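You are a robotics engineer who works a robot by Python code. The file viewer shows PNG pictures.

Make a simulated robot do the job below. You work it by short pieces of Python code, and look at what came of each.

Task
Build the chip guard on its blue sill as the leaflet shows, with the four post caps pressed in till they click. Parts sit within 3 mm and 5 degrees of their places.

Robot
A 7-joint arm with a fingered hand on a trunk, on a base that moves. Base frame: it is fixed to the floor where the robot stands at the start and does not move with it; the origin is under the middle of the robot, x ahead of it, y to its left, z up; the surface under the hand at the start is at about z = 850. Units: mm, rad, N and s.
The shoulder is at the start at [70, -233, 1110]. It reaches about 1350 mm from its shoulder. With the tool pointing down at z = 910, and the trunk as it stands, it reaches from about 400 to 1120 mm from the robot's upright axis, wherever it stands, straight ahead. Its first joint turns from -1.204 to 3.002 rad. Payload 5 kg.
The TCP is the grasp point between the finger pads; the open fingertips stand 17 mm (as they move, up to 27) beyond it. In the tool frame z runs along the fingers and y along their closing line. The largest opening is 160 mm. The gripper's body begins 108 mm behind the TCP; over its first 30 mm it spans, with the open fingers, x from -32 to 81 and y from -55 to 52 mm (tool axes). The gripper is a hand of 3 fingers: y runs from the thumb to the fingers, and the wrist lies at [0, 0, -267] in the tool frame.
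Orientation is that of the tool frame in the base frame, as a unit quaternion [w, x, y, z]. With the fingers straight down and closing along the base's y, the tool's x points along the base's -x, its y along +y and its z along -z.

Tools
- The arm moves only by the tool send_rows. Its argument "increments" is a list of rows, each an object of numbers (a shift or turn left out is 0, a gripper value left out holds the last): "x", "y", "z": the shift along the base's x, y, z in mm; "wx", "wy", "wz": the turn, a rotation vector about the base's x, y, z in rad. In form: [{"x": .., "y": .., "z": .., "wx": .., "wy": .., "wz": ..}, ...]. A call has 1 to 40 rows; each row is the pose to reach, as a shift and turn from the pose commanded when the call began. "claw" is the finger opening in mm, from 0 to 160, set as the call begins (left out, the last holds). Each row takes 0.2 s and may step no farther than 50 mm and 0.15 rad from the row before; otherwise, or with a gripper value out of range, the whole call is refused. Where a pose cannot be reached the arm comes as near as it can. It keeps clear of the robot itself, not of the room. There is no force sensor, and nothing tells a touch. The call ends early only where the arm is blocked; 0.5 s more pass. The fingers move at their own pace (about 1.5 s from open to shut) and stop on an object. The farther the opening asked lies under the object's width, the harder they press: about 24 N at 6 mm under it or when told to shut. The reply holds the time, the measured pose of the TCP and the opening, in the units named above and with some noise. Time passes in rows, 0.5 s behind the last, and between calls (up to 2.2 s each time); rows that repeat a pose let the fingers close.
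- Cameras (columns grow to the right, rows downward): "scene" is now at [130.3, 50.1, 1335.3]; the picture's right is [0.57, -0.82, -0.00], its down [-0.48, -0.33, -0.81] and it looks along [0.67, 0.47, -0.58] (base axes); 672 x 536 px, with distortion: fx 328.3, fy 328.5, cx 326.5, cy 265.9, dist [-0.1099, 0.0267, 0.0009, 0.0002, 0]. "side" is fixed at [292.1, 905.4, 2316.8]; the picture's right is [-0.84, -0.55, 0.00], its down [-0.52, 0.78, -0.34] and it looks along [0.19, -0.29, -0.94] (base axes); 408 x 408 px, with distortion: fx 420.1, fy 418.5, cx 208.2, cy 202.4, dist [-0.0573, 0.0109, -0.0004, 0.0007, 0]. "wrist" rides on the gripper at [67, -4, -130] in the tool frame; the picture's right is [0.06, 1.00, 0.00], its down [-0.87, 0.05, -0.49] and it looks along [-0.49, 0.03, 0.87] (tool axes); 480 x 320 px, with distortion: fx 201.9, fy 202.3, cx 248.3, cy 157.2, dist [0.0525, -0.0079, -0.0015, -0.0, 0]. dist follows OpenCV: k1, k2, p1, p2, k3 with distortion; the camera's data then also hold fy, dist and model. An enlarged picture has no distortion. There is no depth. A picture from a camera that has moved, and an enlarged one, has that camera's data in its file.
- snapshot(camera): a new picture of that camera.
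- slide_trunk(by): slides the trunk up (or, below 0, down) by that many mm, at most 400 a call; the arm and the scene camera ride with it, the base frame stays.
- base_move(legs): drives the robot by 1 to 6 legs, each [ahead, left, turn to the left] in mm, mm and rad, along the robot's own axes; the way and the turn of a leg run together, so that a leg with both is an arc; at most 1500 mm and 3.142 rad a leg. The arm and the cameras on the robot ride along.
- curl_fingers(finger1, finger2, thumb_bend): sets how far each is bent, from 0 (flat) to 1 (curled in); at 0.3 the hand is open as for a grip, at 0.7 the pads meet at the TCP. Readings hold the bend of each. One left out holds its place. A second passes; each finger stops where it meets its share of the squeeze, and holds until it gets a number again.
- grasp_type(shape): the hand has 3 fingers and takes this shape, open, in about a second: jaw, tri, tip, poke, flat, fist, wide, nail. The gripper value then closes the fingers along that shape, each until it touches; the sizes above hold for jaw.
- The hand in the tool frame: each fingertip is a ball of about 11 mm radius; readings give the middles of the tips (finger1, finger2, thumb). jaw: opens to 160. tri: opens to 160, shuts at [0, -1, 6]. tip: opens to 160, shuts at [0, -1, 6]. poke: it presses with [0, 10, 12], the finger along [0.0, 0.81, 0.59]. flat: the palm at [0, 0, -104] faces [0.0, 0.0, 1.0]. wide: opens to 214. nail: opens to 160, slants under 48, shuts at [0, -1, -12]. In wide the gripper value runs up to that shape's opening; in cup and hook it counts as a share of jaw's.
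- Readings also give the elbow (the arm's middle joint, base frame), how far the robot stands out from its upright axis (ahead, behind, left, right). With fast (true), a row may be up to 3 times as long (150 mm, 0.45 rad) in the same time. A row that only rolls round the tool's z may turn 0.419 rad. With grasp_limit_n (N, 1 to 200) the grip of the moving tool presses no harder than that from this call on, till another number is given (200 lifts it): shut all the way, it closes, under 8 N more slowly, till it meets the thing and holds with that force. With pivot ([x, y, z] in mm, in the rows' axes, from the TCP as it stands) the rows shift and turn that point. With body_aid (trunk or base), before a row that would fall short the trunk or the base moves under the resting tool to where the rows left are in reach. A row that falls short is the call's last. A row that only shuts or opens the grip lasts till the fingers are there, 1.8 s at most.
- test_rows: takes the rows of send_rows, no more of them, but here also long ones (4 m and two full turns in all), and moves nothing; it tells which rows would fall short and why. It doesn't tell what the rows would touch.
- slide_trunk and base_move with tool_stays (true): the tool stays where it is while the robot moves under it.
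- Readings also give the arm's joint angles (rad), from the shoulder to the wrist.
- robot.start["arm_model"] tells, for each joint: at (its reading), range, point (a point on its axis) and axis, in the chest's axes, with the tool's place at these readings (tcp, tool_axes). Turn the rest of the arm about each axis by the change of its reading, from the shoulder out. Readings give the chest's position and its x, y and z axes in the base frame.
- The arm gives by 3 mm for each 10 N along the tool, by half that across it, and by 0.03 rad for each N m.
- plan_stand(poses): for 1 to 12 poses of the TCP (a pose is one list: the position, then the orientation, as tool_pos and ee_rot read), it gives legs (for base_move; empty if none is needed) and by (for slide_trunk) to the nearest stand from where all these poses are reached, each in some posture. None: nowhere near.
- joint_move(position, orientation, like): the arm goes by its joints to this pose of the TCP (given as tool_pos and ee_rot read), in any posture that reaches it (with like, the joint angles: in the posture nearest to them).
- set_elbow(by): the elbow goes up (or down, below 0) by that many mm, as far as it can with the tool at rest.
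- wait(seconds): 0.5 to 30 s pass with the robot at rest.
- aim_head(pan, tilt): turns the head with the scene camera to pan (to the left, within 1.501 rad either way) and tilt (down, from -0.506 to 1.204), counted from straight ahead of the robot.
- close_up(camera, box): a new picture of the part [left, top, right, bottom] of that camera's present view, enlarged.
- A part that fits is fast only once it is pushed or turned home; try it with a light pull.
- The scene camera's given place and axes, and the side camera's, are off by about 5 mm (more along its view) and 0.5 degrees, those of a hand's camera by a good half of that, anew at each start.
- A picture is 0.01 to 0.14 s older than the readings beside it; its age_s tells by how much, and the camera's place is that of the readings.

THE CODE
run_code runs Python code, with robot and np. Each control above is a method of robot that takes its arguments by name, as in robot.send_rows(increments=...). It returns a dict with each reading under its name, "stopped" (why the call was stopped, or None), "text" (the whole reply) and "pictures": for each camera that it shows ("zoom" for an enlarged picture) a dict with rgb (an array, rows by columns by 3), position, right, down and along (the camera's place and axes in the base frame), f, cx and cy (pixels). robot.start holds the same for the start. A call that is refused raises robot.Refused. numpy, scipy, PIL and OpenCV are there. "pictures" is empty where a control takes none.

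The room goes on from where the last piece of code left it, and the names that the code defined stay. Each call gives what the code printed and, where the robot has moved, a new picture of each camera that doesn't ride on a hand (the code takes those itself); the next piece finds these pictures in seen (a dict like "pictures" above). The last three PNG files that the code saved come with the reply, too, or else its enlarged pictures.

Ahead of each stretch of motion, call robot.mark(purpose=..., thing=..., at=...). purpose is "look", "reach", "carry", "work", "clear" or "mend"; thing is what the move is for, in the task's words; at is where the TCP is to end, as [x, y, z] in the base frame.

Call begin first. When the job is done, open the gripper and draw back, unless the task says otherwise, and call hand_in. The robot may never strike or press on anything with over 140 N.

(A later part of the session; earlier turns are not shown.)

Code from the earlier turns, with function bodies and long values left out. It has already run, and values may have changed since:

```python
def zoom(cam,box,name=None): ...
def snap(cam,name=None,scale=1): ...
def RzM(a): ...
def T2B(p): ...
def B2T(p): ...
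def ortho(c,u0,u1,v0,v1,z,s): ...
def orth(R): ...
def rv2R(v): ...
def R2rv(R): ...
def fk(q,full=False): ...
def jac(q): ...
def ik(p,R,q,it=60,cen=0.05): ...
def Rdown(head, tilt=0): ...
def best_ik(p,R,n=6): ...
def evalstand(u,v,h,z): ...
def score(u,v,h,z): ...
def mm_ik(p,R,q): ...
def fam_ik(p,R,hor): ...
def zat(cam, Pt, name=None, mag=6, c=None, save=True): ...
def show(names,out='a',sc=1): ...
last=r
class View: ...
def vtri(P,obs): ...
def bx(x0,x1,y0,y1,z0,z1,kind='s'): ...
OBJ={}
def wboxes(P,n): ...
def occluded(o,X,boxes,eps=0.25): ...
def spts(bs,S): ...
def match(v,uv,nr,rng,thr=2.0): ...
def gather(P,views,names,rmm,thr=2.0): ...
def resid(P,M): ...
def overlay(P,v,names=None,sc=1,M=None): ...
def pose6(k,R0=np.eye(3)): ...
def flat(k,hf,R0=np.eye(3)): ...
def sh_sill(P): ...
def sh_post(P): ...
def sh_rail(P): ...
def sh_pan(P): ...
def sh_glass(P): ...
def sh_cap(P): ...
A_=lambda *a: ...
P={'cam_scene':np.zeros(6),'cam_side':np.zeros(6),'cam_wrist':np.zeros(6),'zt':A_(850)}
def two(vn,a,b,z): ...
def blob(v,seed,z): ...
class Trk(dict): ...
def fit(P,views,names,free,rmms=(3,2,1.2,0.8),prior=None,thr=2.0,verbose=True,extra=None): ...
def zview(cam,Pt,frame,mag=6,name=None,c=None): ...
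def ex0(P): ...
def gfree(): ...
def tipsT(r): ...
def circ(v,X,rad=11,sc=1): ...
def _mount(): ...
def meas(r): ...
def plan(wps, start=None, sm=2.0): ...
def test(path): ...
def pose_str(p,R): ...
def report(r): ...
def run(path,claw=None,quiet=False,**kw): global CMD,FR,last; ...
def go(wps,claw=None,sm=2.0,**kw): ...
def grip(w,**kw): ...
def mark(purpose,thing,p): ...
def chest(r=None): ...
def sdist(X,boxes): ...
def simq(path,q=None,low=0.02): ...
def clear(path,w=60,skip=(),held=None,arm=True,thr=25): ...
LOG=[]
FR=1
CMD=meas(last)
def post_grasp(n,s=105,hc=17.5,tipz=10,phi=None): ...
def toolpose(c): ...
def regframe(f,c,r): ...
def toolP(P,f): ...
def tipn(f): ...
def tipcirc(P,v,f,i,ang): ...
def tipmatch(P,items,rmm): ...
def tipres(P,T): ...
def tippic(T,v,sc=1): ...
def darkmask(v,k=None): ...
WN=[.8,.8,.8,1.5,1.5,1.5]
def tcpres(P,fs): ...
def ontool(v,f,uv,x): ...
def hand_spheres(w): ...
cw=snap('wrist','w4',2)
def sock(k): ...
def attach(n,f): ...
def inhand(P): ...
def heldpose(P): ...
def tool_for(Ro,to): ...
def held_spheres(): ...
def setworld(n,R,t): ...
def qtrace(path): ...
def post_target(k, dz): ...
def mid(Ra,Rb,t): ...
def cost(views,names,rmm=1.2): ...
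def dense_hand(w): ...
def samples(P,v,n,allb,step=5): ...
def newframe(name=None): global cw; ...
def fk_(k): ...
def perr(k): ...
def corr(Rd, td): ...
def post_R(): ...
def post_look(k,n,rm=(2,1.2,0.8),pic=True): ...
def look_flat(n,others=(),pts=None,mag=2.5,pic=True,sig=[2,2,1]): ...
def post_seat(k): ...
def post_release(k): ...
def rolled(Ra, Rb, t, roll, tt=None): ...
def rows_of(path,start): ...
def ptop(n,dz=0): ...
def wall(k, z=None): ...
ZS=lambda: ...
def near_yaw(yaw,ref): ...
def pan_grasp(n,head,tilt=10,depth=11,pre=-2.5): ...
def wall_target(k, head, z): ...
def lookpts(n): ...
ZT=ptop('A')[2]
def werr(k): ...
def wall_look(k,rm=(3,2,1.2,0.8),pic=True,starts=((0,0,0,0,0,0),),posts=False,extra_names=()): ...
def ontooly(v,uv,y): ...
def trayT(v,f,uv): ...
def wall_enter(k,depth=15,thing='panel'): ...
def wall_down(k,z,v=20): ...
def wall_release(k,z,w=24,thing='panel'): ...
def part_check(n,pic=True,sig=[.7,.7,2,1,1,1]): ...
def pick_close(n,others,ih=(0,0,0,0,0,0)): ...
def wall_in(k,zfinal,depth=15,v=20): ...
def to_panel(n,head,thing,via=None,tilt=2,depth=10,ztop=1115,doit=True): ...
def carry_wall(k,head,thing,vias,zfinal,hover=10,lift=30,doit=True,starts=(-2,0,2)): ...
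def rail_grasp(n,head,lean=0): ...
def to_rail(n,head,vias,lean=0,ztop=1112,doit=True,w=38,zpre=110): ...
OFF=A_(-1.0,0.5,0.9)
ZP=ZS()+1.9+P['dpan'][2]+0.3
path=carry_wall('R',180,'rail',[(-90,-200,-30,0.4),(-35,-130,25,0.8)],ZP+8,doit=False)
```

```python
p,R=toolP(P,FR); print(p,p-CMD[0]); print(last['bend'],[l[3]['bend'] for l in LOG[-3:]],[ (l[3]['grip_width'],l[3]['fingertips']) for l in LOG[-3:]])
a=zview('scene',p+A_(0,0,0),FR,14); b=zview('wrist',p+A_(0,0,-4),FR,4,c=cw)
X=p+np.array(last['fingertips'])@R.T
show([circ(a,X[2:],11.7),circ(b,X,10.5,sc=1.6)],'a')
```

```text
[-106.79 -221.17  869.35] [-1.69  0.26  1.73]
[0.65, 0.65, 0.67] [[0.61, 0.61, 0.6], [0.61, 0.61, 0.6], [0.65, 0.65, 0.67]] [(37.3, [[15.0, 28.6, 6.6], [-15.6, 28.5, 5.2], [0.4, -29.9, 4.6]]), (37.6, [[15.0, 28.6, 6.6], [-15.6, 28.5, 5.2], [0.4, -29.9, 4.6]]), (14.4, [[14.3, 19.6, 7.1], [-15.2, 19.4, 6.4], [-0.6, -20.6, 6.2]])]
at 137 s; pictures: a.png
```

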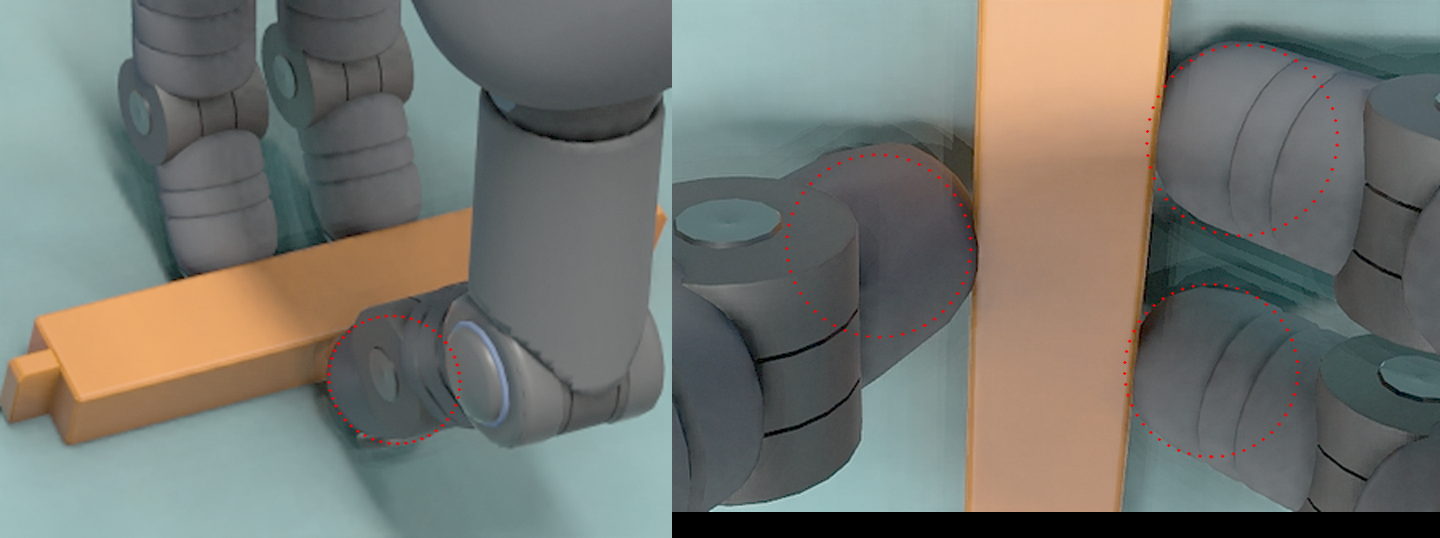

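```python
mark('carry','rail',wall_target('R',180,ZP+8)[0])
r=go([(CMD[0]+A_(0,0,25),None,12)],sm=1.5)
v=newframe(); vs=[v]+[zview('wrist',x,FR,2.5,c=cw) for x in lookpts('R2')]+[zview('scene',heldpose(P)[1],FR,6),zview('side',heldpose(P)[1],FR,6)]
fit(P,vs,['R3','R4','sill','A','B'],{fk_('wrist'):WN,fk_('scene'):[.6]*6},rmms=(2,1),verbose=False,extra=lambda P:tcpres(P,[FR]))
fit(P,vs,['R2'],{'ih':[1,1,2,5,2,1.5]},rmms=(2.5,1.2,0.8)); print(cost(vs,['R2']),inhand(P))
show([overlay(P,x) for x in vs[1:4]],'a')
```

```text
t=138.7 TCP [-106.4 -220.6  893.8] meas-cmd [-1.3  0.9  1.2] rot(deg) [-0.09  0.21  0.19] w 16.8 stopped: None
   q [1.868, 1.241, -2.169, 2.283, -1.272, -0.136, 2.644] elbow [-323. -557. 1390.] chest z 1346.4 tips [[14.7, 19.0, 6.0], [-14.5, 17.4, 6.6], [-0.3, -17.8, 3.5]]
n 404 med 0.47
  ih [ 0.19 -0.53 -1.49  1.61 -0.24 -0.11] +- [0.11 0.08 0.21 0.77 0.23 0.1 ]
0.8204767104429526 (array([[ 1.  ,  0.  ,  0.  ],
       [ 0.  , -1.  ,  0.02],
       [ 0.  , -0.02, -1.  ]]), array([0.39, 0.11, 9.53]))
at 139 s; pictures: scene, side, a.png
```

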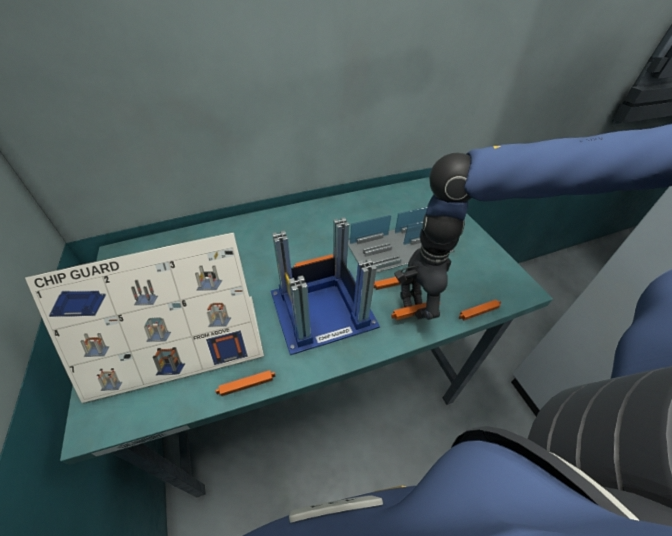

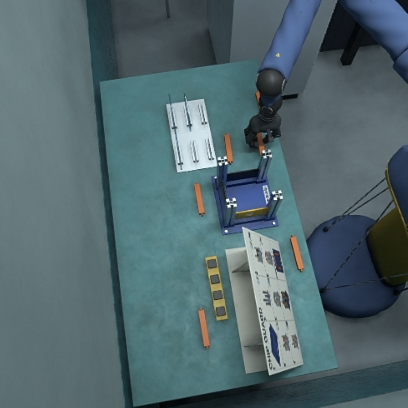

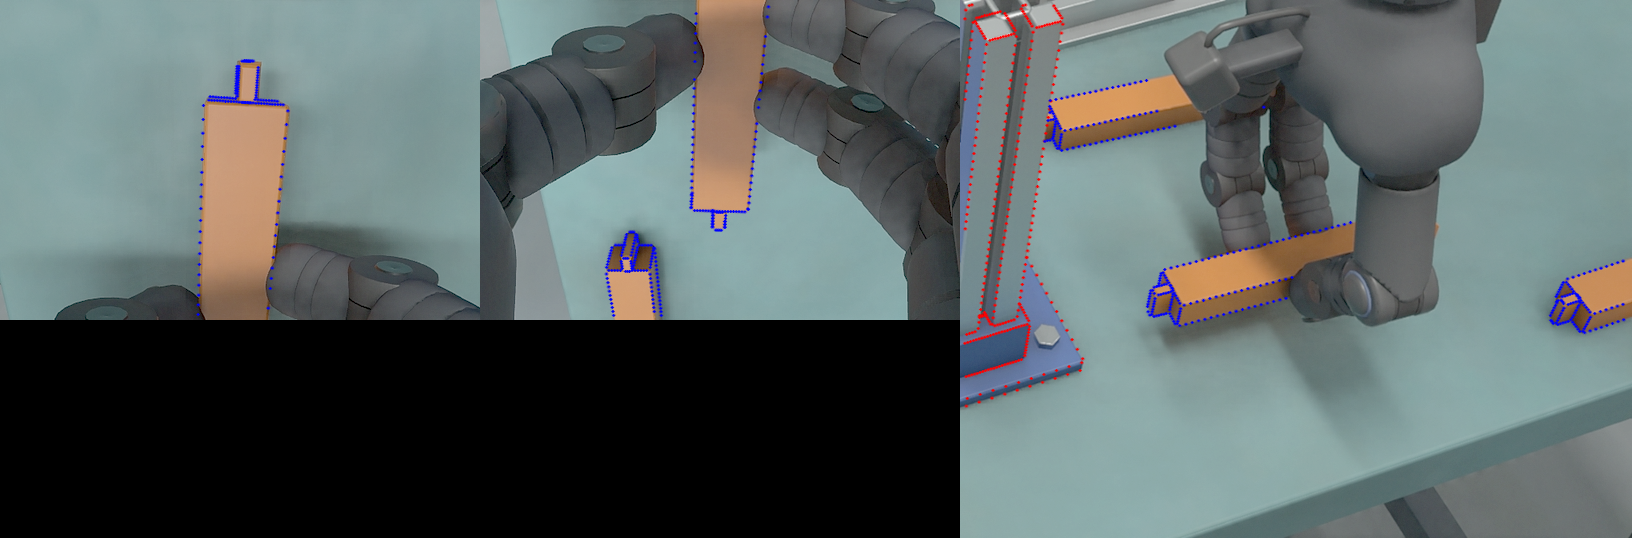

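```python
vs=carry_wall('R',180,'rail',[(-90,-200,-30,0.4),(-35,-130,25,0.8)],ZP+8,lift=10,starts=(0,))
```

```text
16 rows; near: {('hand', 'A'): (33.9, 9), ('hand', 'table'): (31.0, 0), ('held', 'sill'): (39.8, 0), ('held', 'table'): (31.7, 0), ('held', 'A'): (9.3, 15), ('held', 'B'): (9.1, 15), ('hand', 'B'): (38.3, 15)}
   sim q [ 2.09  0.91 -2.01  2.17 -1.37  0.26  1.24] elbow [-207. -460. 1516.] maxerr 0.000
every row is in reach
t=142.4 TCP [  -3.1  -80.7 1092.9] meas-cmd [-2.   0.2  0.2] rot(deg) [ 0.12  0.05 -0.04] w 16.3 stopped: None
   q [2.196, 0.885, -2.135, 2.192, -1.281, 0.281, 1.265] elbow [-212. -447. 1555.] chest z 1347.1 tips [[15.1, 19.1, 5.2], [-14.5, 17.4, 6.6], [-0.3, -17.8, 3.5]]
n 3859 med 0.55
  ih [ 0.19 -0.43 -1.53  3.29 -0.19  0.03] +- [0.1  0.07 0.24 0.5  0.18 0.07]
  fr_wrist_48 [-0.53  0.62  0.4  -0.3   0.5  -1.49] +- [0.15 0.23 0.2  0.95 0.65 0.79]
  fr_scene_48 [-0.25 -0.11 -0.3  -0.04 -0.3  -0.25] +- [0.24 0.31 0.25 0.39 0.31 0.35]
bottom corners (along, across, over post top): [-0.25  0.37 10.1 ] [-0.25 -0.34  9.93] rot (wall axes) [-1.49  0.08 -0.3 ] gap 149.92
tool-cmd [-1.24  0.72  0.89] score 0.82
at 142 s; pictures: scene, side, a.png
```

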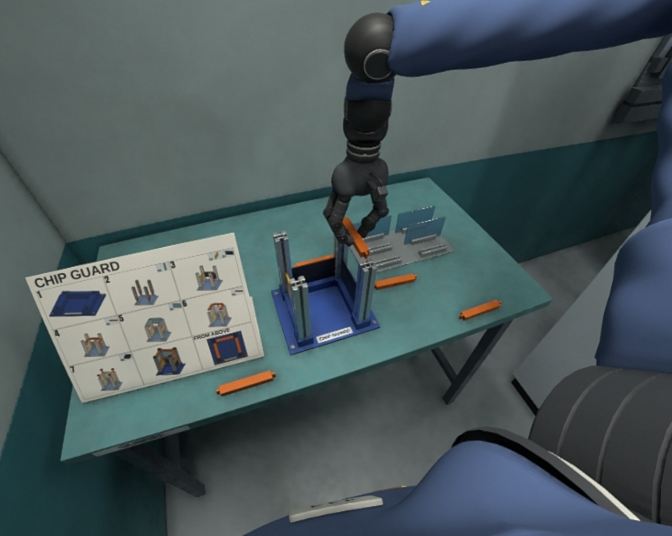

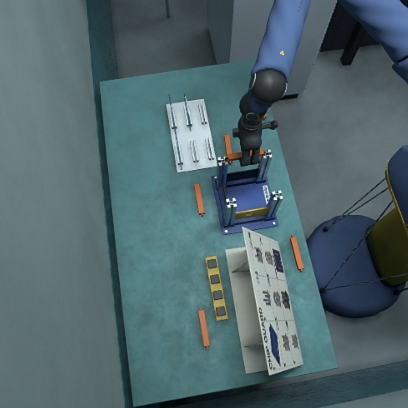

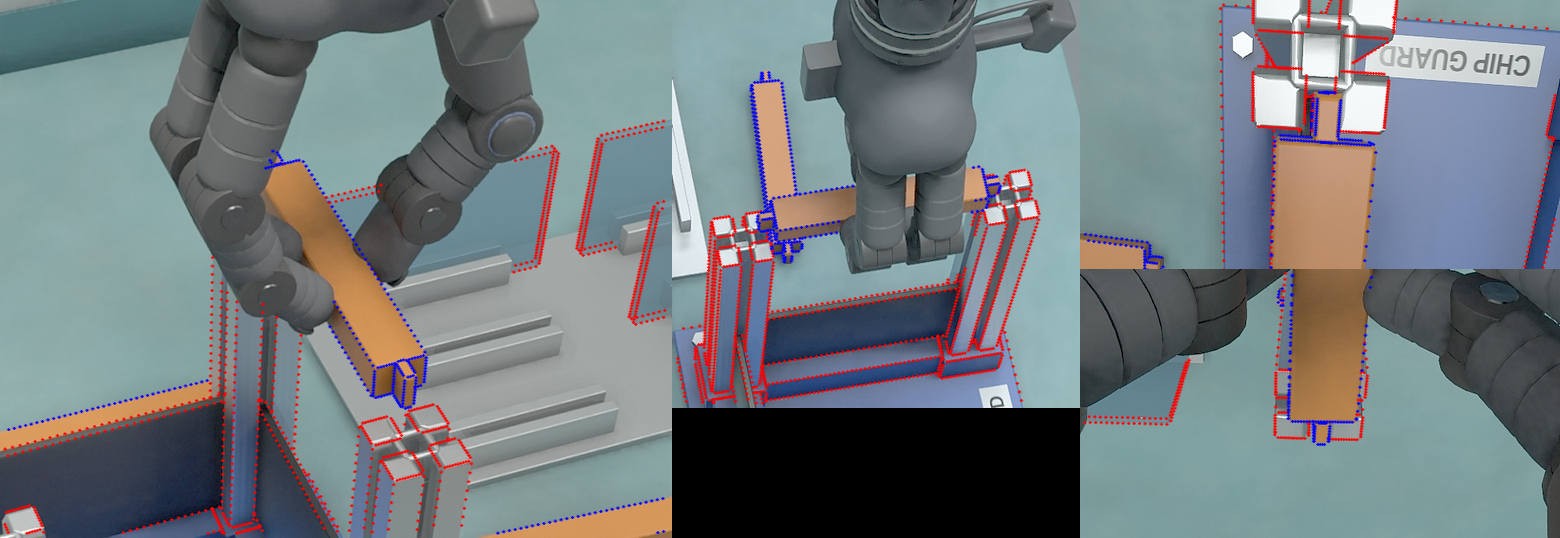

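```python
ZR1=ZP+7.7
wall_in('R',ZR1-0.7,depth=13,v=18)
```

```text
bottom corners (along, across, over post top): [-0.25  0.37 10.1 ] [-0.25 -0.34  9.93] rot (wall axes) [-1.49  0.08 -0.3 ] gap 149.92
t=144.0 TCP [  -2.3  -80.8 1070.4] meas-cmd [-1.5  0.5  0.7] rot(deg) [-0.11 -0.14  0.17] w 16.3 stopped: None
   q [2.155, 0.906, -2.138, 2.194, -1.251, 0.241, 1.246] elbow [-217. -451. 1534.] chest z 1347.1 tips [[15.1, 19.1, 5.2], [-14.5, 17.4, 6.6], [-0.3, -17.8, 3.5]]
n 3956 med 0.55
  ih [ 0.19 -0.44 -1.66  3.41 -0.    0.01] +- [0.1  0.07 0.23 0.54 0.19 0.08]
  fr_wrist_49 [-0.7   0.93 -0.22  1.22  0.33 -1.25] +- [0.14 0.22 0.17 1.05 0.69 0.74]
  fr_scene_49 [-0.25 -0.14 -0.35  0.   -0.29 -0.22] +- [0.24 0.3  0.25 0.37 0.3  0.35]
bottom corners (along, across, over post top): [  0.6   -0.7  -13.44] [  0.6   -0.26 -13.18] rot (wall axes) [-0.29 -0.11  0.19] gap 149.92
tool-cmd [-0.68  0.35  0.44] score 0.87
entered True 13.3
bottom corners (along, across, over post top): [  0.6   -0.7  -13.44] [  0.6   -0.26 -13.18] rot (wall axes) [-0.29 -0.11  0.19] gap 149.92
t=146.0 TCP [ -2.3 -80.  970.9] meas-cmd [-0.9  0.9  0.2] rot(deg) [ 0.16 -0.1   0.36] w 16.3 stopped: None
   q [2.025, 0.894, -2.204, 2.175, -1.143, 0.094, 1.23] elbow [-187. -450. 1491.] chest z 1345.0 tips [[15.1, 19.1, 5.2], [-14.5, 17.4, 6.6], [-0.3, -17.8, 3.5]]
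n 3924 med 0.55
  ih [-0.02 -0.57 -1.34  2.97 -0.3  -0.06] +- [0.35 0.11 0.36 0.66 0.45 0.15]
  fr_wrist_50 [-0.32 -0.78 -0.59  1.43 -0.47 -1.99] +- [0.09 0.11 0.19 1.07 0.65 1.02]
  fr_scene_50 [-0.3  -0.09 -0.32 -0.04 -0.26 -0.12] +- [0.24 0.29 0.24 0.37 0.31 0.37]
bottom corners (along, across, over post top): [  -0.23    0.42 -112.23] [  -0.23    0.84 -111.52] rot (wall axes) [ 0.62 -0.3   0.18] gap 149.92
tool-cmd [-1.13  0.88  1.18] score 0.86
over its place 0.40706574611999713
at 146 s; pictures: scene, side, a.png
```

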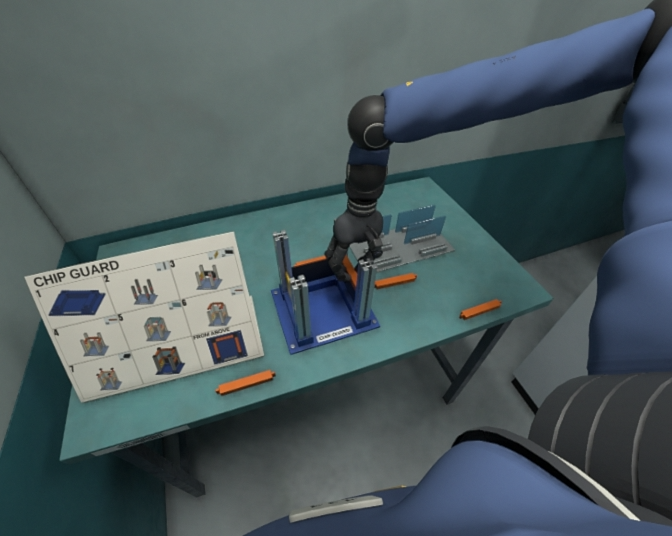

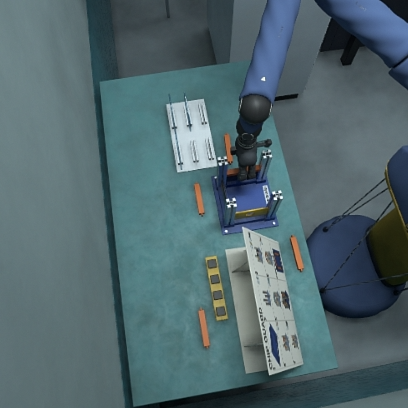

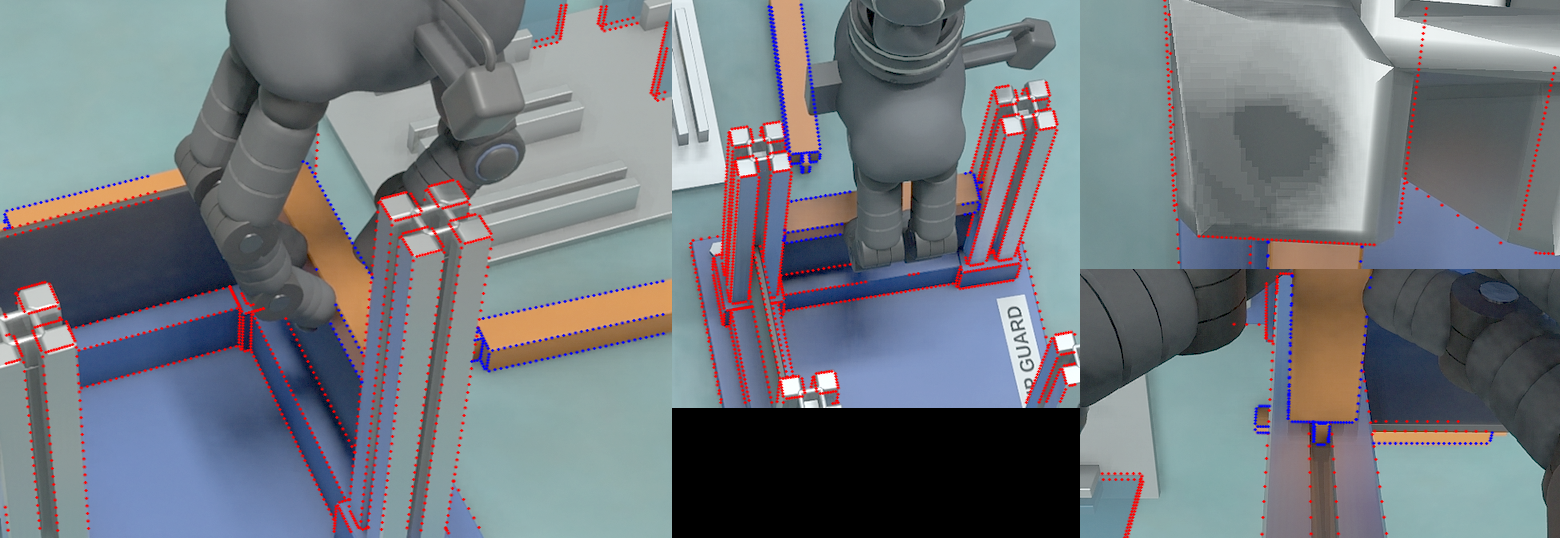

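```python
wall_release('R',ZR1,w=38,thing='rail')
OFF=A_(-1.0,0.3,0.0)
path=to_rail('R4',90,[(-80,-250,1100,0.55)],doit=False); print(qtrace(path)[::3])
```

```text
bottom corners (along, across, over post top): [  -0.23    0.42 -112.23] [  -0.23    0.84 -111.52] rot (wall axes) [ 0.62 -0.3   0.18] gap 149.92
t=147.2 TCP [ -2.1 -80.6 972.3] meas-cmd [-0.7  0.3  1.6] rot(deg) [ 0.16 -0.1   0.36] w 38.7 stopped: None
   q [2.023, 0.894, -2.204, 2.175, -1.143, 0.094, 1.229] elbow [-189. -448. 1492.] chest z 1345.0 tips [[14.8, 28.6, 6.0], [-14.9, 28.7, 6.1], [-0.1, -31.2, 3.5]]
22 rows; near: {('hand', 'R2'): (8.8, 0), ('hand', 'K2'): (20.6, 0), ('hand', 'R4'): (8.2, 20), ('hand', 'table'): (-1.0, 21)}
   sim q [ 1.56  1.59 -1.84  2.12 -1.33 -0.15  2.11] elbow [-503. -609. 1333.] maxerr 0.119
would fall short: row 14, 15, 16, 17, 18, 19, 20 (row 14: joint 3, 5 at its end (1 is at the shoulder); short by 29.0 mm and 0.105 rad; another posture of the arm reaches the last pose; with body_aid the robot looks for a place from which the rows are in reach)
[[   2.02    0.89   -2.2     2.16   -1.15    0.11    1.22 -188.03 -453.02 1488.33    0.  ]
 [   2.17    0.91   -2.15    2.18   -1.25    0.26    1.24 -217.15 -458.2  1536.35    0.  ]
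 [   2.26    1.02   -2.16    2.22   -1.34    0.3     1.44 -273.92 -501.21 1530.01    0.  ]
 [   2.32    1.19   -2.2     2.26   -1.45    0.26    1.7  -344.98 -551.47 1488.42    0.  ]
 [   2.56    1.34   -2.51    2.26   -1.46    0.18    1.94 -422.68 -585.11 1452.87    0.  ]
 [   2.48    1.47   -2.57    2.17   -1.47    0.02    2.16 -457.58 -601.5  1384.57    0.12]
 [   1.6     1.6    -1.81    2.14   -1.39   -0.12    2.12 -509.68 -609.17 1334.64    0.  ]
 [   1.56    1.59   -1.84    2.12   -1.33   -0.15    2.11 -503.26 -608.61 1332.59    0.  ]]
at 147 s; pictures: scene, side
```

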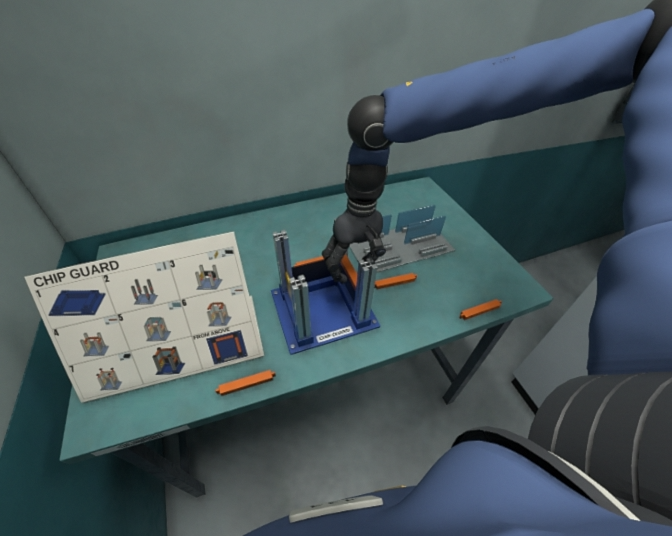

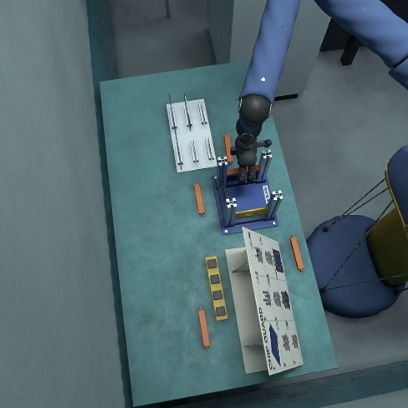

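```python
path=to_rail('R4',90,[(-20,-170,1090,0.25),(-90,-310,980,0.7)],zpre=50,doit=False); print(qtrace(path)[::2])
```

```text
21 rows; near: {('hand', 'R2'): (8.8, 0), ('hand', 'K2'): (20.5, 0), ('hand', 'R4'): (8.2, 19), ('hand', 'table'): (-1.0, 20)}
   sim q [ 2.15  1.6  -2.42  2.12 -1.35 -0.15  2.11] elbow [-505. -609. 1325.] maxerr 0.000
would fall short: row 17 (row 17: joint 3, 5 at its end (1 is at the shoulder); short by 29.0 mm and 0.087 rad; another posture of the arm reaches the last pose; with body_aid the robot looks for a place from which the rows are in reach)
[[   2.02    0.89   -2.2     2.16   -1.15    0.11    1.22 -187.98 -453.   1488.24    0.  ]
 [   2.11    0.9    -2.17    2.18   -1.2     0.19    1.23 -204.56 -456.68 1516.15    0.  ]
 [   2.21    0.92   -2.14    2.18   -1.28    0.3     1.26 -229.63 -464.16 1544.72    0.  ]
 [   2.24    1.02   -2.17    2.19   -1.33    0.28    1.39 -267.3  -498.63 1526.22    0.  ]
 [   2.24    1.13   -2.21    2.2    -1.36    0.22    1.56 -308.26 -533.5  1492.71    0.  ]
 [   2.23    1.24   -2.26    2.22   -1.38    0.13    1.72 -352.33 -563.35 1452.03    0.  ]
 [   2.22    1.36   -2.3     2.21   -1.41    0.05    1.86 -400.65 -586.26 1410.22    0.  ]
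 [   2.22    1.49   -2.33    2.19   -1.44   -0.02    2.   -454.72 -601.98 1367.27    0.  ]
 [   2.2     1.6    -2.35    2.15   -1.46   -0.1     2.11 -504.78 -608.64 1328.36    0.  ]
 [   2.16    1.6    -2.4     2.12   -1.38   -0.14    2.11 -508.18 -608.76 1323.94    0.  ]
 [   2.15    1.6    -2.42    2.12   -1.35   -0.15    2.11 -505.32 -608.58 1325.21    0.  ]]
at 147 s; pictures: scene, side
```

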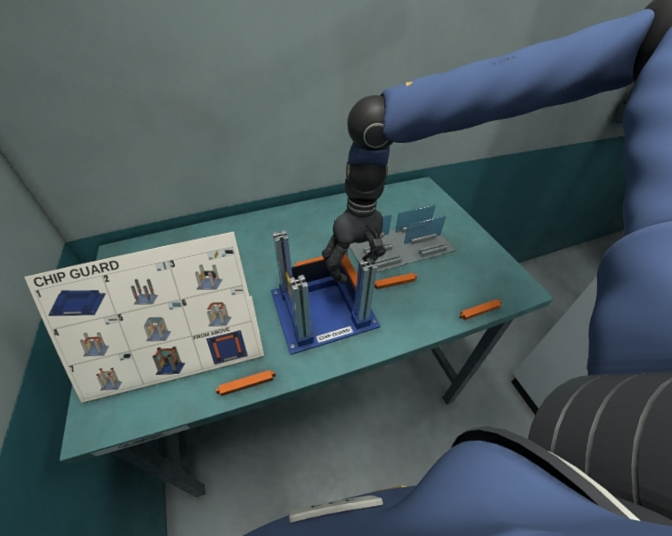

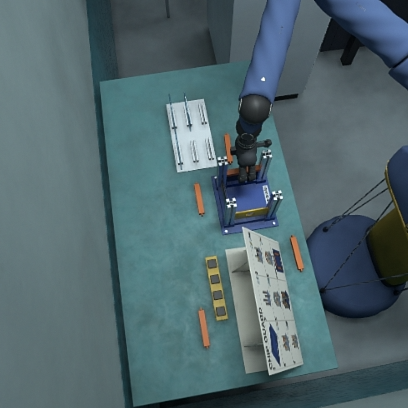

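```python
def leanw(R,deg,dirn=(0.86,0.5)):
    # fingers swing toward dirn (wrist leans the other way)
    return rv2R(np.radians(deg)*A_(dirn[1],-dirn[0],0))@R
p0,R0=CMD; g,Rg=rail_grasp('R4',90); print(leanw(Rg,10)[:,2])
path=plan([(p0+A_(0,0,25),R0,25),(A_(p0[0],p0[1],1100),R0,42),([-30,-180,1090],leanw(mid(R0,Rg,0.3),6)),([-100,-320,1000],leanw(mid(R0,Rg,0.75),12)),(g-OFF+A_(0,0,60),leanw(Rg,8)),(g-OFF+A_(0,0,18),leanw(Rg,1),25),(g-OFF,Rg,10)])
print(clear(path,38,thr=30)); print(test(path)); print(qtrace(path)[::2])
```

```text
[ 0.15  0.09 -0.98]
21 rows; near: {('hand', 'R2'): (8.8, 0), ('hand', 'K2'): (20.6, 0), ('hand', 'R4'): (8.2, 19), ('hand', 'table'): (-1.0, 20)}
   sim q [ 2.15  1.6  -2.42  2.12 -1.35 -0.15  2.11] elbow [-505. -609. 1325.] maxerr 0.000
every row is in reach
[[   2.02    0.89   -2.2     2.16   -1.15    0.11    1.22 -188.04 -453.02 1488.35    0.  ]
 [   2.11    0.9    -2.17    2.18   -1.21    0.2     1.23 -205.37 -456.81 1517.49    0.  ]
 [   2.21    0.95   -2.14    2.19   -1.27    0.28    1.28 -237.93 -473.79 1537.48    0.  ]
 [   2.25    1.09   -2.17    2.23   -1.3     0.22    1.44 -295.8  -522.48 1506.79    0.  ]
 [   2.27    1.25   -2.19    2.27   -1.33    0.15    1.6  -358.04 -563.51 1461.32    0.  ]
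 [   2.28    1.41   -2.23    2.28   -1.36    0.07    1.73 -425.2  -593.33 1403.35    0.  ]
 [   2.29    1.58   -2.24    2.28   -1.4    -0.01    1.84 -495.2  -607.99 1341.98    0.  ]
 [   2.27    1.7    -2.26    2.23   -1.44   -0.08    1.96 -546.1  -608.86 1298.14    0.  ]
 [   2.22    1.71   -2.31    2.17   -1.44   -0.13    2.06 -556.21 -608.21 1290.89    0.  ]
 [   2.17    1.61   -2.4     2.13   -1.37   -0.15    2.1  -512.97 -608.98 1320.67    0.  ]
 [   2.15    1.6    -2.42    2.12   -1.35   -0.15    2.11 -505.35 -608.58 1325.13    0.  ]]
at 147 s; pictures: scene, side
```

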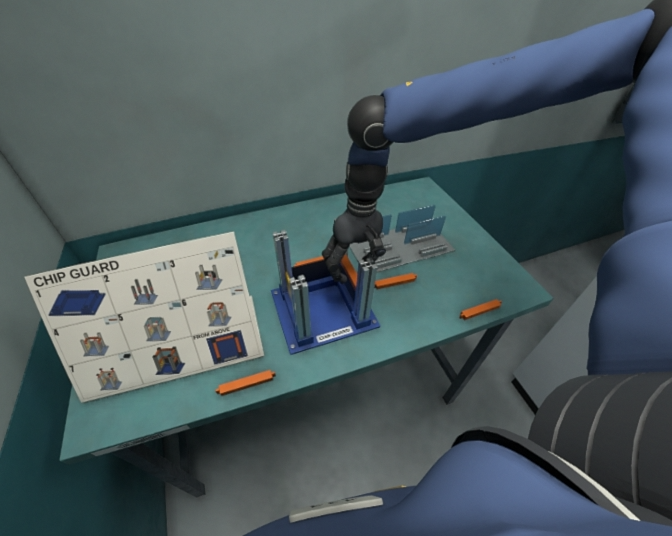

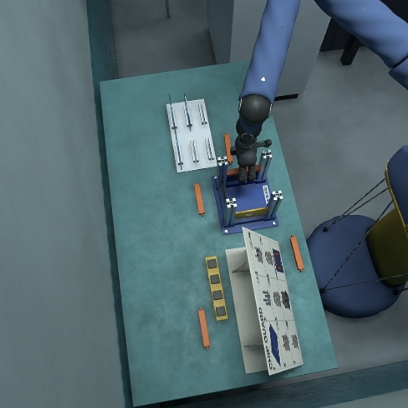

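```python
def r4path(d):
    return plan([(p0+A_(0,0,25),R0,25),(A_(p0[0],p0[1],1100),R0,42),([-20,-190,1085],leanw(mid(R0,Rg,0.3),6,d)),([-85,-340,975],leanw(mid(R0,Rg,0.8),12,d)),(g-OFF+A_(0,0,45),leanw(Rg,7,d)),(g-OFF+A_(0,0,16),leanw(Rg,1,d),25),(g-OFF,Rg,10)])
for d in((0,1),(0.5,0.86),(1,0),(-0.5,0.86)):
    path=r4path(d); q=qtrace(path); print(d,q[:,4].min().round(2),q[:,2].min().round(2),test(path))
```

```text
(0, 1) -1.43 -2.39 every row is in reach
(0.5, 0.86) -1.42 -2.39 every row is in reach
(1, 0) -1.42 -2.42 every row is in reach
(-0.5, 0.86) -1.44 -2.4 every row is in reach
at 147 s; pictures: scene, side
```

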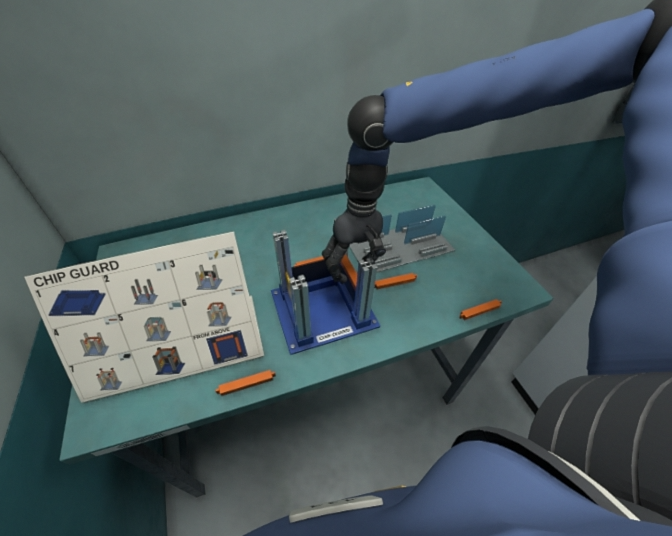

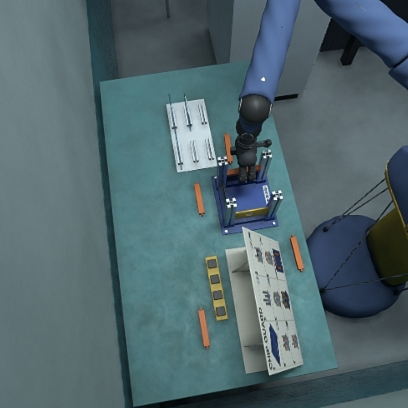

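```python
path=r4path((0.5,0.86)); print(clear(path,38,thr=30))
mark('reach','rail',g); r=run(path)
vs,off=look_flat('R4',['R3','G2','sill'],pts=lookpts('R4')); print('tool - grasp',toolP(P,FR)[0]-rail_grasp('R4',90)[0])
part_check('R2',sig=[.7,.7,2,2,1,1])
```

```text
21 rows; near: {('hand', 'R2'): (8.8, 0), ('hand', 'K2'): (20.5, 0), ('hand', 'R4'): (8.2, 19), ('hand', 'table'): (-1.0, 20)}
   sim q [ 2.13  1.6  -2.39  2.12 -1.35 -0.15  2.11] elbow [-505. -609. 1326.] maxerr 0.000
t=151.7 TCP [-150.6 -397.9  868.4] meas-cmd [-2.8  2.   0.6] rot(deg) [ 0.05 -0.1   0.14] w 38.9 stopped: None
   q [1.901, 1.595, -2.169, 2.133, -1.346, -0.157, 2.117] elbow [-509. -607. 1333.] chest z 1348.1 tips [[14.8, 28.6, 6.0], [-14.9, 28.7, 6.1], [-0.1, -31.2, 3.5]]
n 263 med 0.54
  fr_wrist_52 [ 0.25 -1.02 -0.43 -0.38 -0.39  0.41] +- [0.42 0.44 0.37 1.87 1.86 1.76]
  R4 [-149.   -399.54   90.76] +- [0.34 0.34 0.11]
moved [-0.18  0.07 -0.05] tool-cmd [-2.21  1.04  1.14] [ 0.04 -0.16  0.15] score 0.87
tool - grasp [-1.03  0.68  1.14]
R2 shift from its place [ 0.06  0.57 -0.54 -0.01  0.22  0.07] score 0.93
at 152 s; pictures: scene, side, a.png, b.png
```

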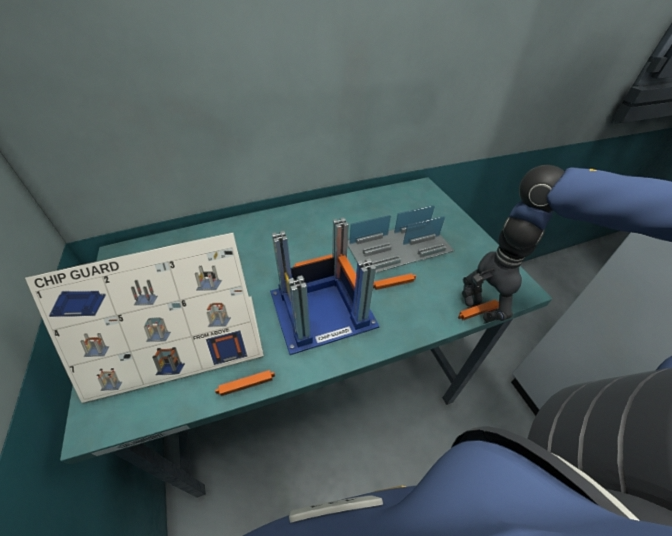

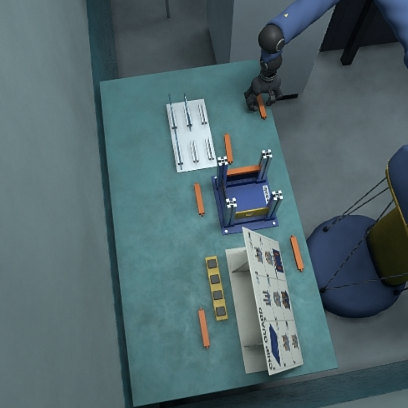

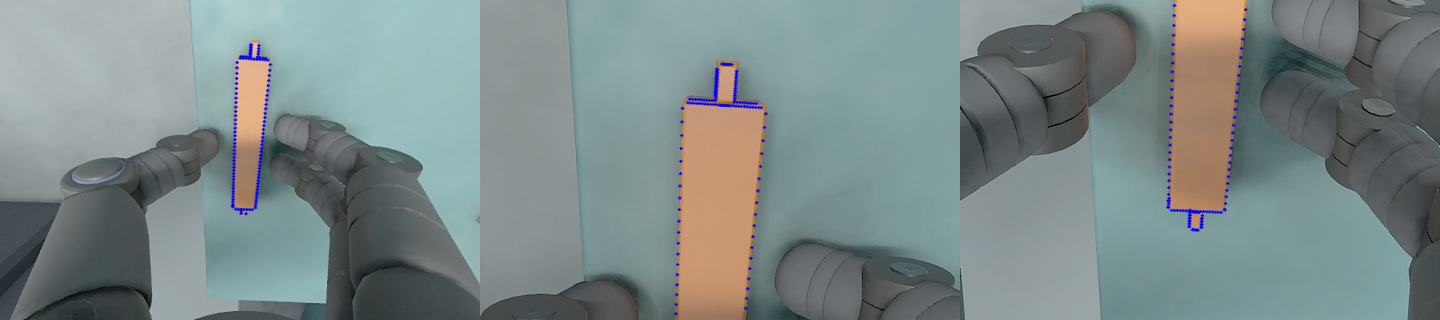

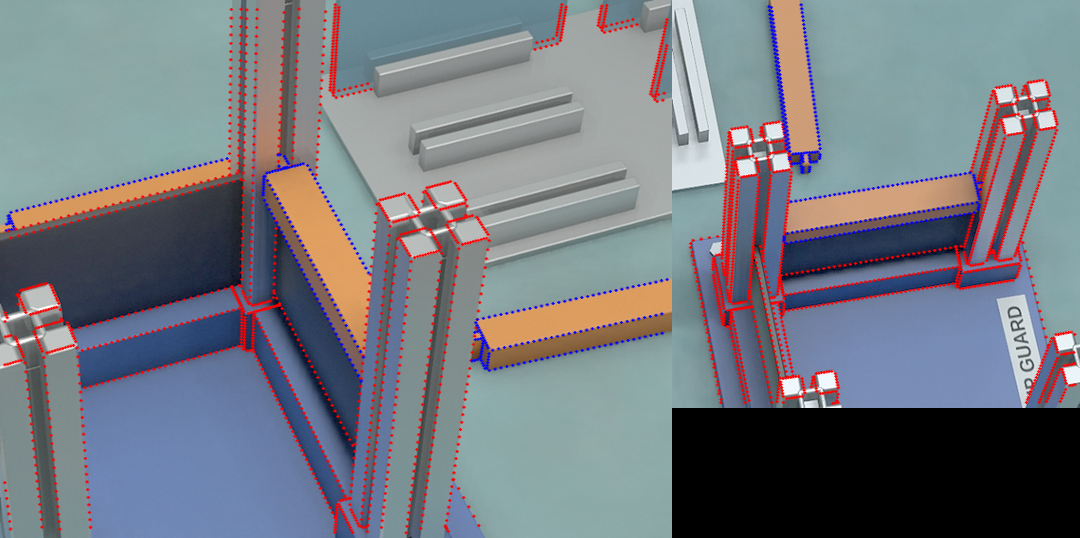

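```python
def pick_close(n,others,ih=(0,0,0,0,0,0),d=None):
    tgt=CMD if d is None else (CMD[0]+np.array(d,float),CMD[1])
    r=run([tgt]*3 if d is not None or n[0]=='R' else [tgt]*2,0)
    v=newframe(); vs=[v]+[zview('wrist',x,FR,2.5,c=cw) for x in lookpts(n)]
    fit(P,vs,others,{fk_('wrist'):WN},rmms=(2,1),verbose=False,extra=lambda P:tcpres(P,[FR]))
    attach(n,FR); fit(P,vs,[n],{'ih':[1,1,1,2,1,1.5]},rmms=(2,1.2,0.8)); print('score',round(cost(vs,[n]),2),'in hand',inhand(P)[1])
    show([overlay(P,x) for x in vs],'b'); P['ih']+=np.array(ih,float)
    return r
pick_close('R4',['R3','G2','sill'],ih=(0,0.2,-0.8,3,0,0),d=(0.5,-0.3,-0.8))
OFF=A_(-1.0,0.7,0.7); d=(0.5,0.86)
ph,Rh=wall_target('L',180,ZT+10+7.3); p0,R0=CMD
path=plan([(p0+A_(0,0,14),R0,10),(p0+A_(8,8,45),leanw(R0,7,d),25),([-85,-335,985],leanw(mid(R0,Rh,0.25),12,d),42),([-30,-190,1120],leanw(mid(R0,Rh,0.7),8,d),42),(ph-OFF+A_(0,-20,22),Rh,42),(ph-OFF,Rh,15)])
print(clear(path,16,skip=('R4',),held=held_spheres(),thr=40)); print(test(path)); print(qtrace(path)[::3])
```

```text
t=152.8 TCP [-149.7 -398.8  869.9] meas-cmd [-2.4  1.4  2.9] rot(deg) [ 0.09 -0.21  0.14] w 19.4 stopped: None
   q [1.899, 1.593, -2.169, 2.131, -1.344, -0.155, 2.115] elbow [-508. -605. 1334.] chest z 1348.1 tips [[15.2, 18.8, 5.8], [-14.8, 19.9, 6.3], [0.0, -21.7, 5.3]]
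no edges
n 260 med 0.49
  ih [-0.52  0.48 -0.09 -0.55  0.   -0.59] +- [0.13 0.08 0.54 1.02 0.5  0.11]
score 0.88 in hand [-0.56 -0.89 10.53]
21 rows; near: {('hand', 'table'): (0.8, 0), ('held', 'table'): (1.4, 0), ('held', 'A'): (33.3, 14), ('held', 'B'): (35.7, 14), ('held', 'C'): (8.7, 20), ('held', 'D'): (9.0, 20), ('hand', 'C'): (39.2, 20)}
   sim q [ 2.    0.66 -1.89  2.16 -1.31  0.26  1.51] elbow [-115. -354. 1530.] maxerr 0.000
every row is in reach
[[   1.89    1.58   -2.17    2.12   -1.34   -0.15    2.12 -501.51 -611.8  1332.74    0.  ]
 [   1.96    1.64   -2.11    2.14   -1.36   -0.05    2.03 -532.97 -613.55 1323.82    0.  ]
 [   2.03    1.56   -2.04    2.16   -1.37    0.08    1.79 -489.92 -610.79 1346.83    0.  ]
 [   2.09    1.38   -1.98    2.21   -1.41    0.18    1.62 -404.42 -591.58 1401.16    0.  ]
 [   2.11    1.16   -1.93    2.22   -1.41    0.26    1.49 -309.73 -544.72 1465.93    0.  ]
 [   2.06    0.89   -1.9     2.21   -1.35    0.28    1.5  -195.97 -452.11 1515.73    0.  ]
 [   2.02    0.68   -1.89    2.16   -1.32    0.28    1.49 -123.84 -363.   1534.33    0.  ]]
at 153 s; pictures: scene, side, b.png
```

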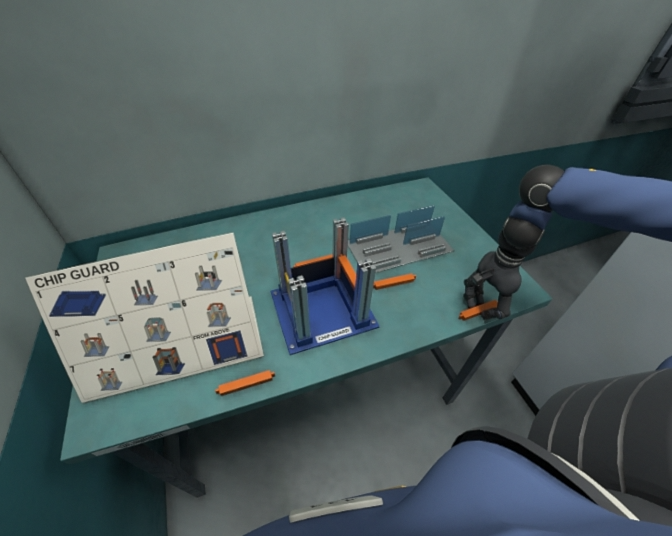

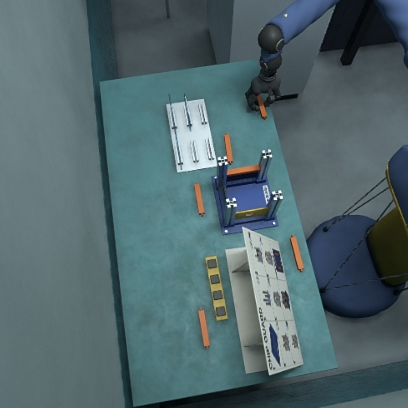

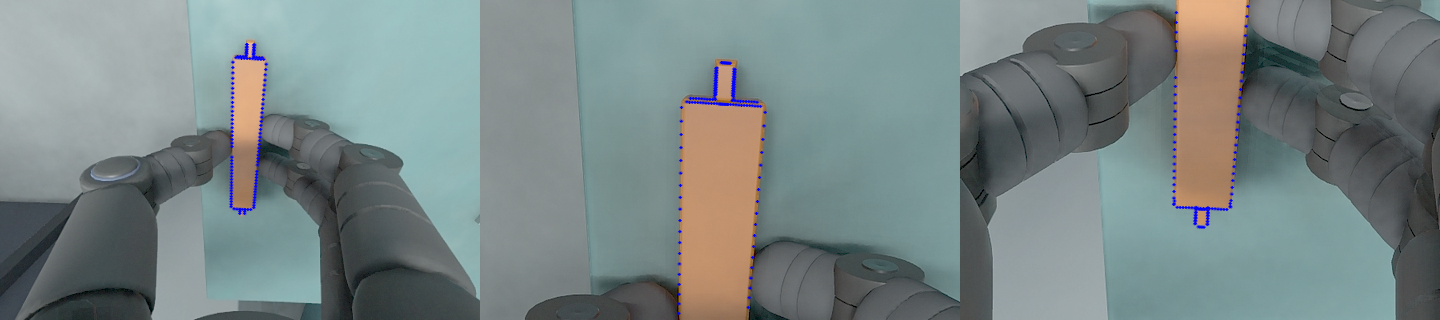

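```python
path=plan([(p0+A_(0,0,4),R0,3),(p0+A_(0,0,14),R0,10),(p0+A_(8,8,45),leanw(R0,7,d),25),([-85,-335,985],leanw(mid(R0,Rh,0.25),12,d),42),([-30,-190,1120],leanw(mid(R0,Rh,0.7),8,d),42),(ph-OFF+A_(0,-20,22),Rh,42),(ph-OFF,Rh,15)])
mark('carry','rail',wall_target('L',180,ZR1)[0]); r=run(path)
vs=wall_look('L')
```

```text
t=157.6 TCP [  -4.2   70.8 1093.6] meas-cmd [-0.6  1.1  0.5] rot(deg) [ 0.2  -0.2   0.02] w 18.2 stopped: None
   q [2.086, 0.654, -1.977, 2.182, -1.229, 0.279, 1.532] elbow [-127. -341. 1563.] chest z 1346.1 tips [[14.2, 17.0, 6.1], [-15.8, 17.2, 5.0], [0.4, -19.5, 4.3]]
n 4286 med 0.59
  ih [ 0.16  0.54 -1.02  2.83 -0.83 -1.21] +- [0.11 0.07 0.27 0.47 0.2  0.07]
  fr_wrist_54 [ 0.07  0.16  1.01  0.1  -1.87 -0.31] +- [0.17 0.25 0.22 1.08 0.83 0.76]
  fr_scene_54 [-0.31 -0.22 -0.21  0.13 -0.46 -0.53] +- [0.23 0.3  0.25 0.37 0.29 0.33]
bottom corners (along, across, over post top): [ 0.78 -0.18  8.97] [ 0.75  0.96 11.39] rot (wall axes) [-0.18 -1.03  0.48] gap 149.64
tool-cmd [0.19 1.26 1.15] score 0.79
at 158 s; pictures: scene, side, a.png
```

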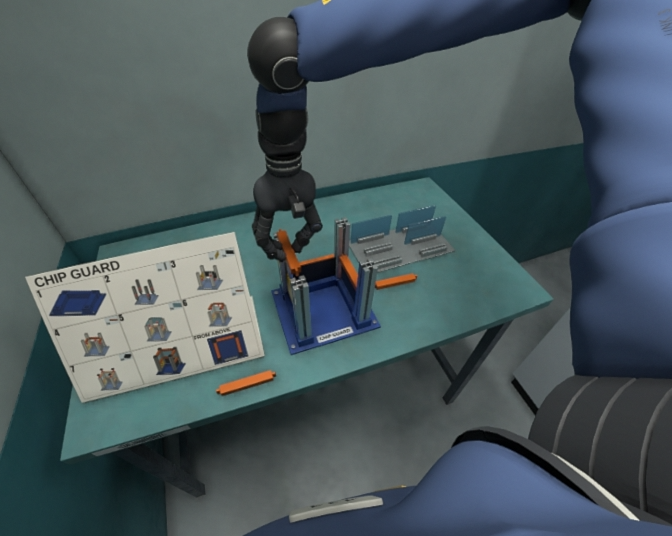

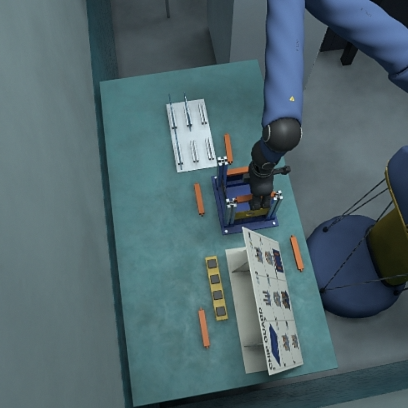

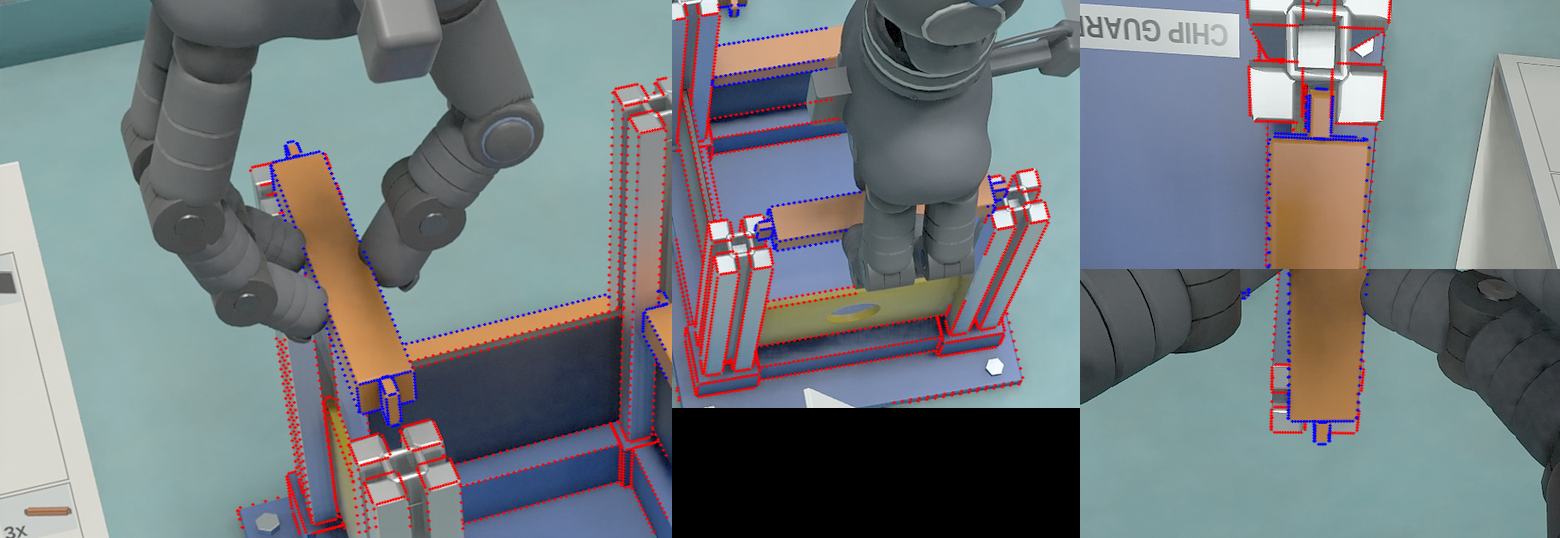

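```python
ZR1=ZP+7.3
ok=wall_in('L',ZR1-0.7,depth=13,v=18)
```

```text
bottom corners (along, across, over post top): [ 0.78 -0.18  8.97] [ 0.75  0.96 11.39] rot (wall axes) [-0.18 -1.03  0.48] gap 149.64
t=159.0 TCP [  -6.5   69.1 1069.7] meas-cmd [-2.4 -0.1 -0.2] rot(deg) [-0.16 -0.16  0.42] w 18.1 stopped: None
   q [2.059, 0.649, -2.0, 2.175, -1.211, 0.262, 1.527] elbow [-120. -338. 1551.] chest z 1345.2 tips [[14.2, 17.0, 6.1], [-15.8, 17.2, 5.0], [0.4, -19.5, 4.3]]
n 4385 med 0.61
  ih [ 0.46  0.64 -1.67  2.93 -0.48 -1.13] +- [0.15 0.07 0.27 0.53 0.21 0.07]
  fr_wrist_55 [-0.42  0.75 -0.33 -2.42 -0.6   0.63] +- [0.16 0.25 0.18 1.16 0.82 0.72]
  fr_scene_55 [-0.59 -0.37 -0.39  0.23 -0.58 -0.26] +- [0.23 0.3  0.24 0.37 0.29 0.33]
bottom corners (along, across, over post top): [ -1.38  -0.93 -12.82] [ -1.39  -0.1  -14.  ] rot (wall axes) [-0.38  0.5   0.35] gap 149.64
tool-cmd [-0.78  0.77  0.07] score 0.79
entered True 13.4
bottom corners (along, across, over post top): [ -1.38  -0.93 -12.82] [ -1.39  -0.1  -14.  ] rot (wall axes) [-0.38  0.5   0.35] gap 149.64
t=161.2 TCP [ -3.4  70.6 972.2] meas-cmd [-0.4  1.   1.9] rot(deg) [-0.22 -0.03  0.14] w 18.1 stopped: None
   q [1.916, 0.634, -2.059, 2.155, -1.141, 0.091, 1.515] elbow [ -92. -333. 1491.] chest z 1346.2 tips [[14.2, 17.0, 6.1], [-15.8, 17.2, 5.0], [0.4, -19.5, 4.3]]
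n 4067 med 0.52
  ih [-0.08  0.62 -1.91  3.37  0.22 -1.16] +- [0.32 0.08 0.51 0.58 0.59 0.1 ]
  fr_wrist_56 [-0.79  1.16 -1.18 -1.09  0.57 -1.37] +- [0.08 0.11 0.17 1.   0.63 0.88]
  fr_scene_56 [-0.38 -0.13 -0.39  0.02 -0.31 -0.14] +- [0.23 0.3  0.26 0.37 0.29 0.36]
bottom corners (along, across, over post top): [   0.54    0.49 -110.49] [   0.53    0.25 -112.32] rot (wall axes) [-0.48  0.78 -0.1 ] gap 149.64
tool-cmd [-0.49  1.38  1.47] score 0.78
over its place 1.6455896283649736
at 161 s; pictures: scene, side, a.png
```

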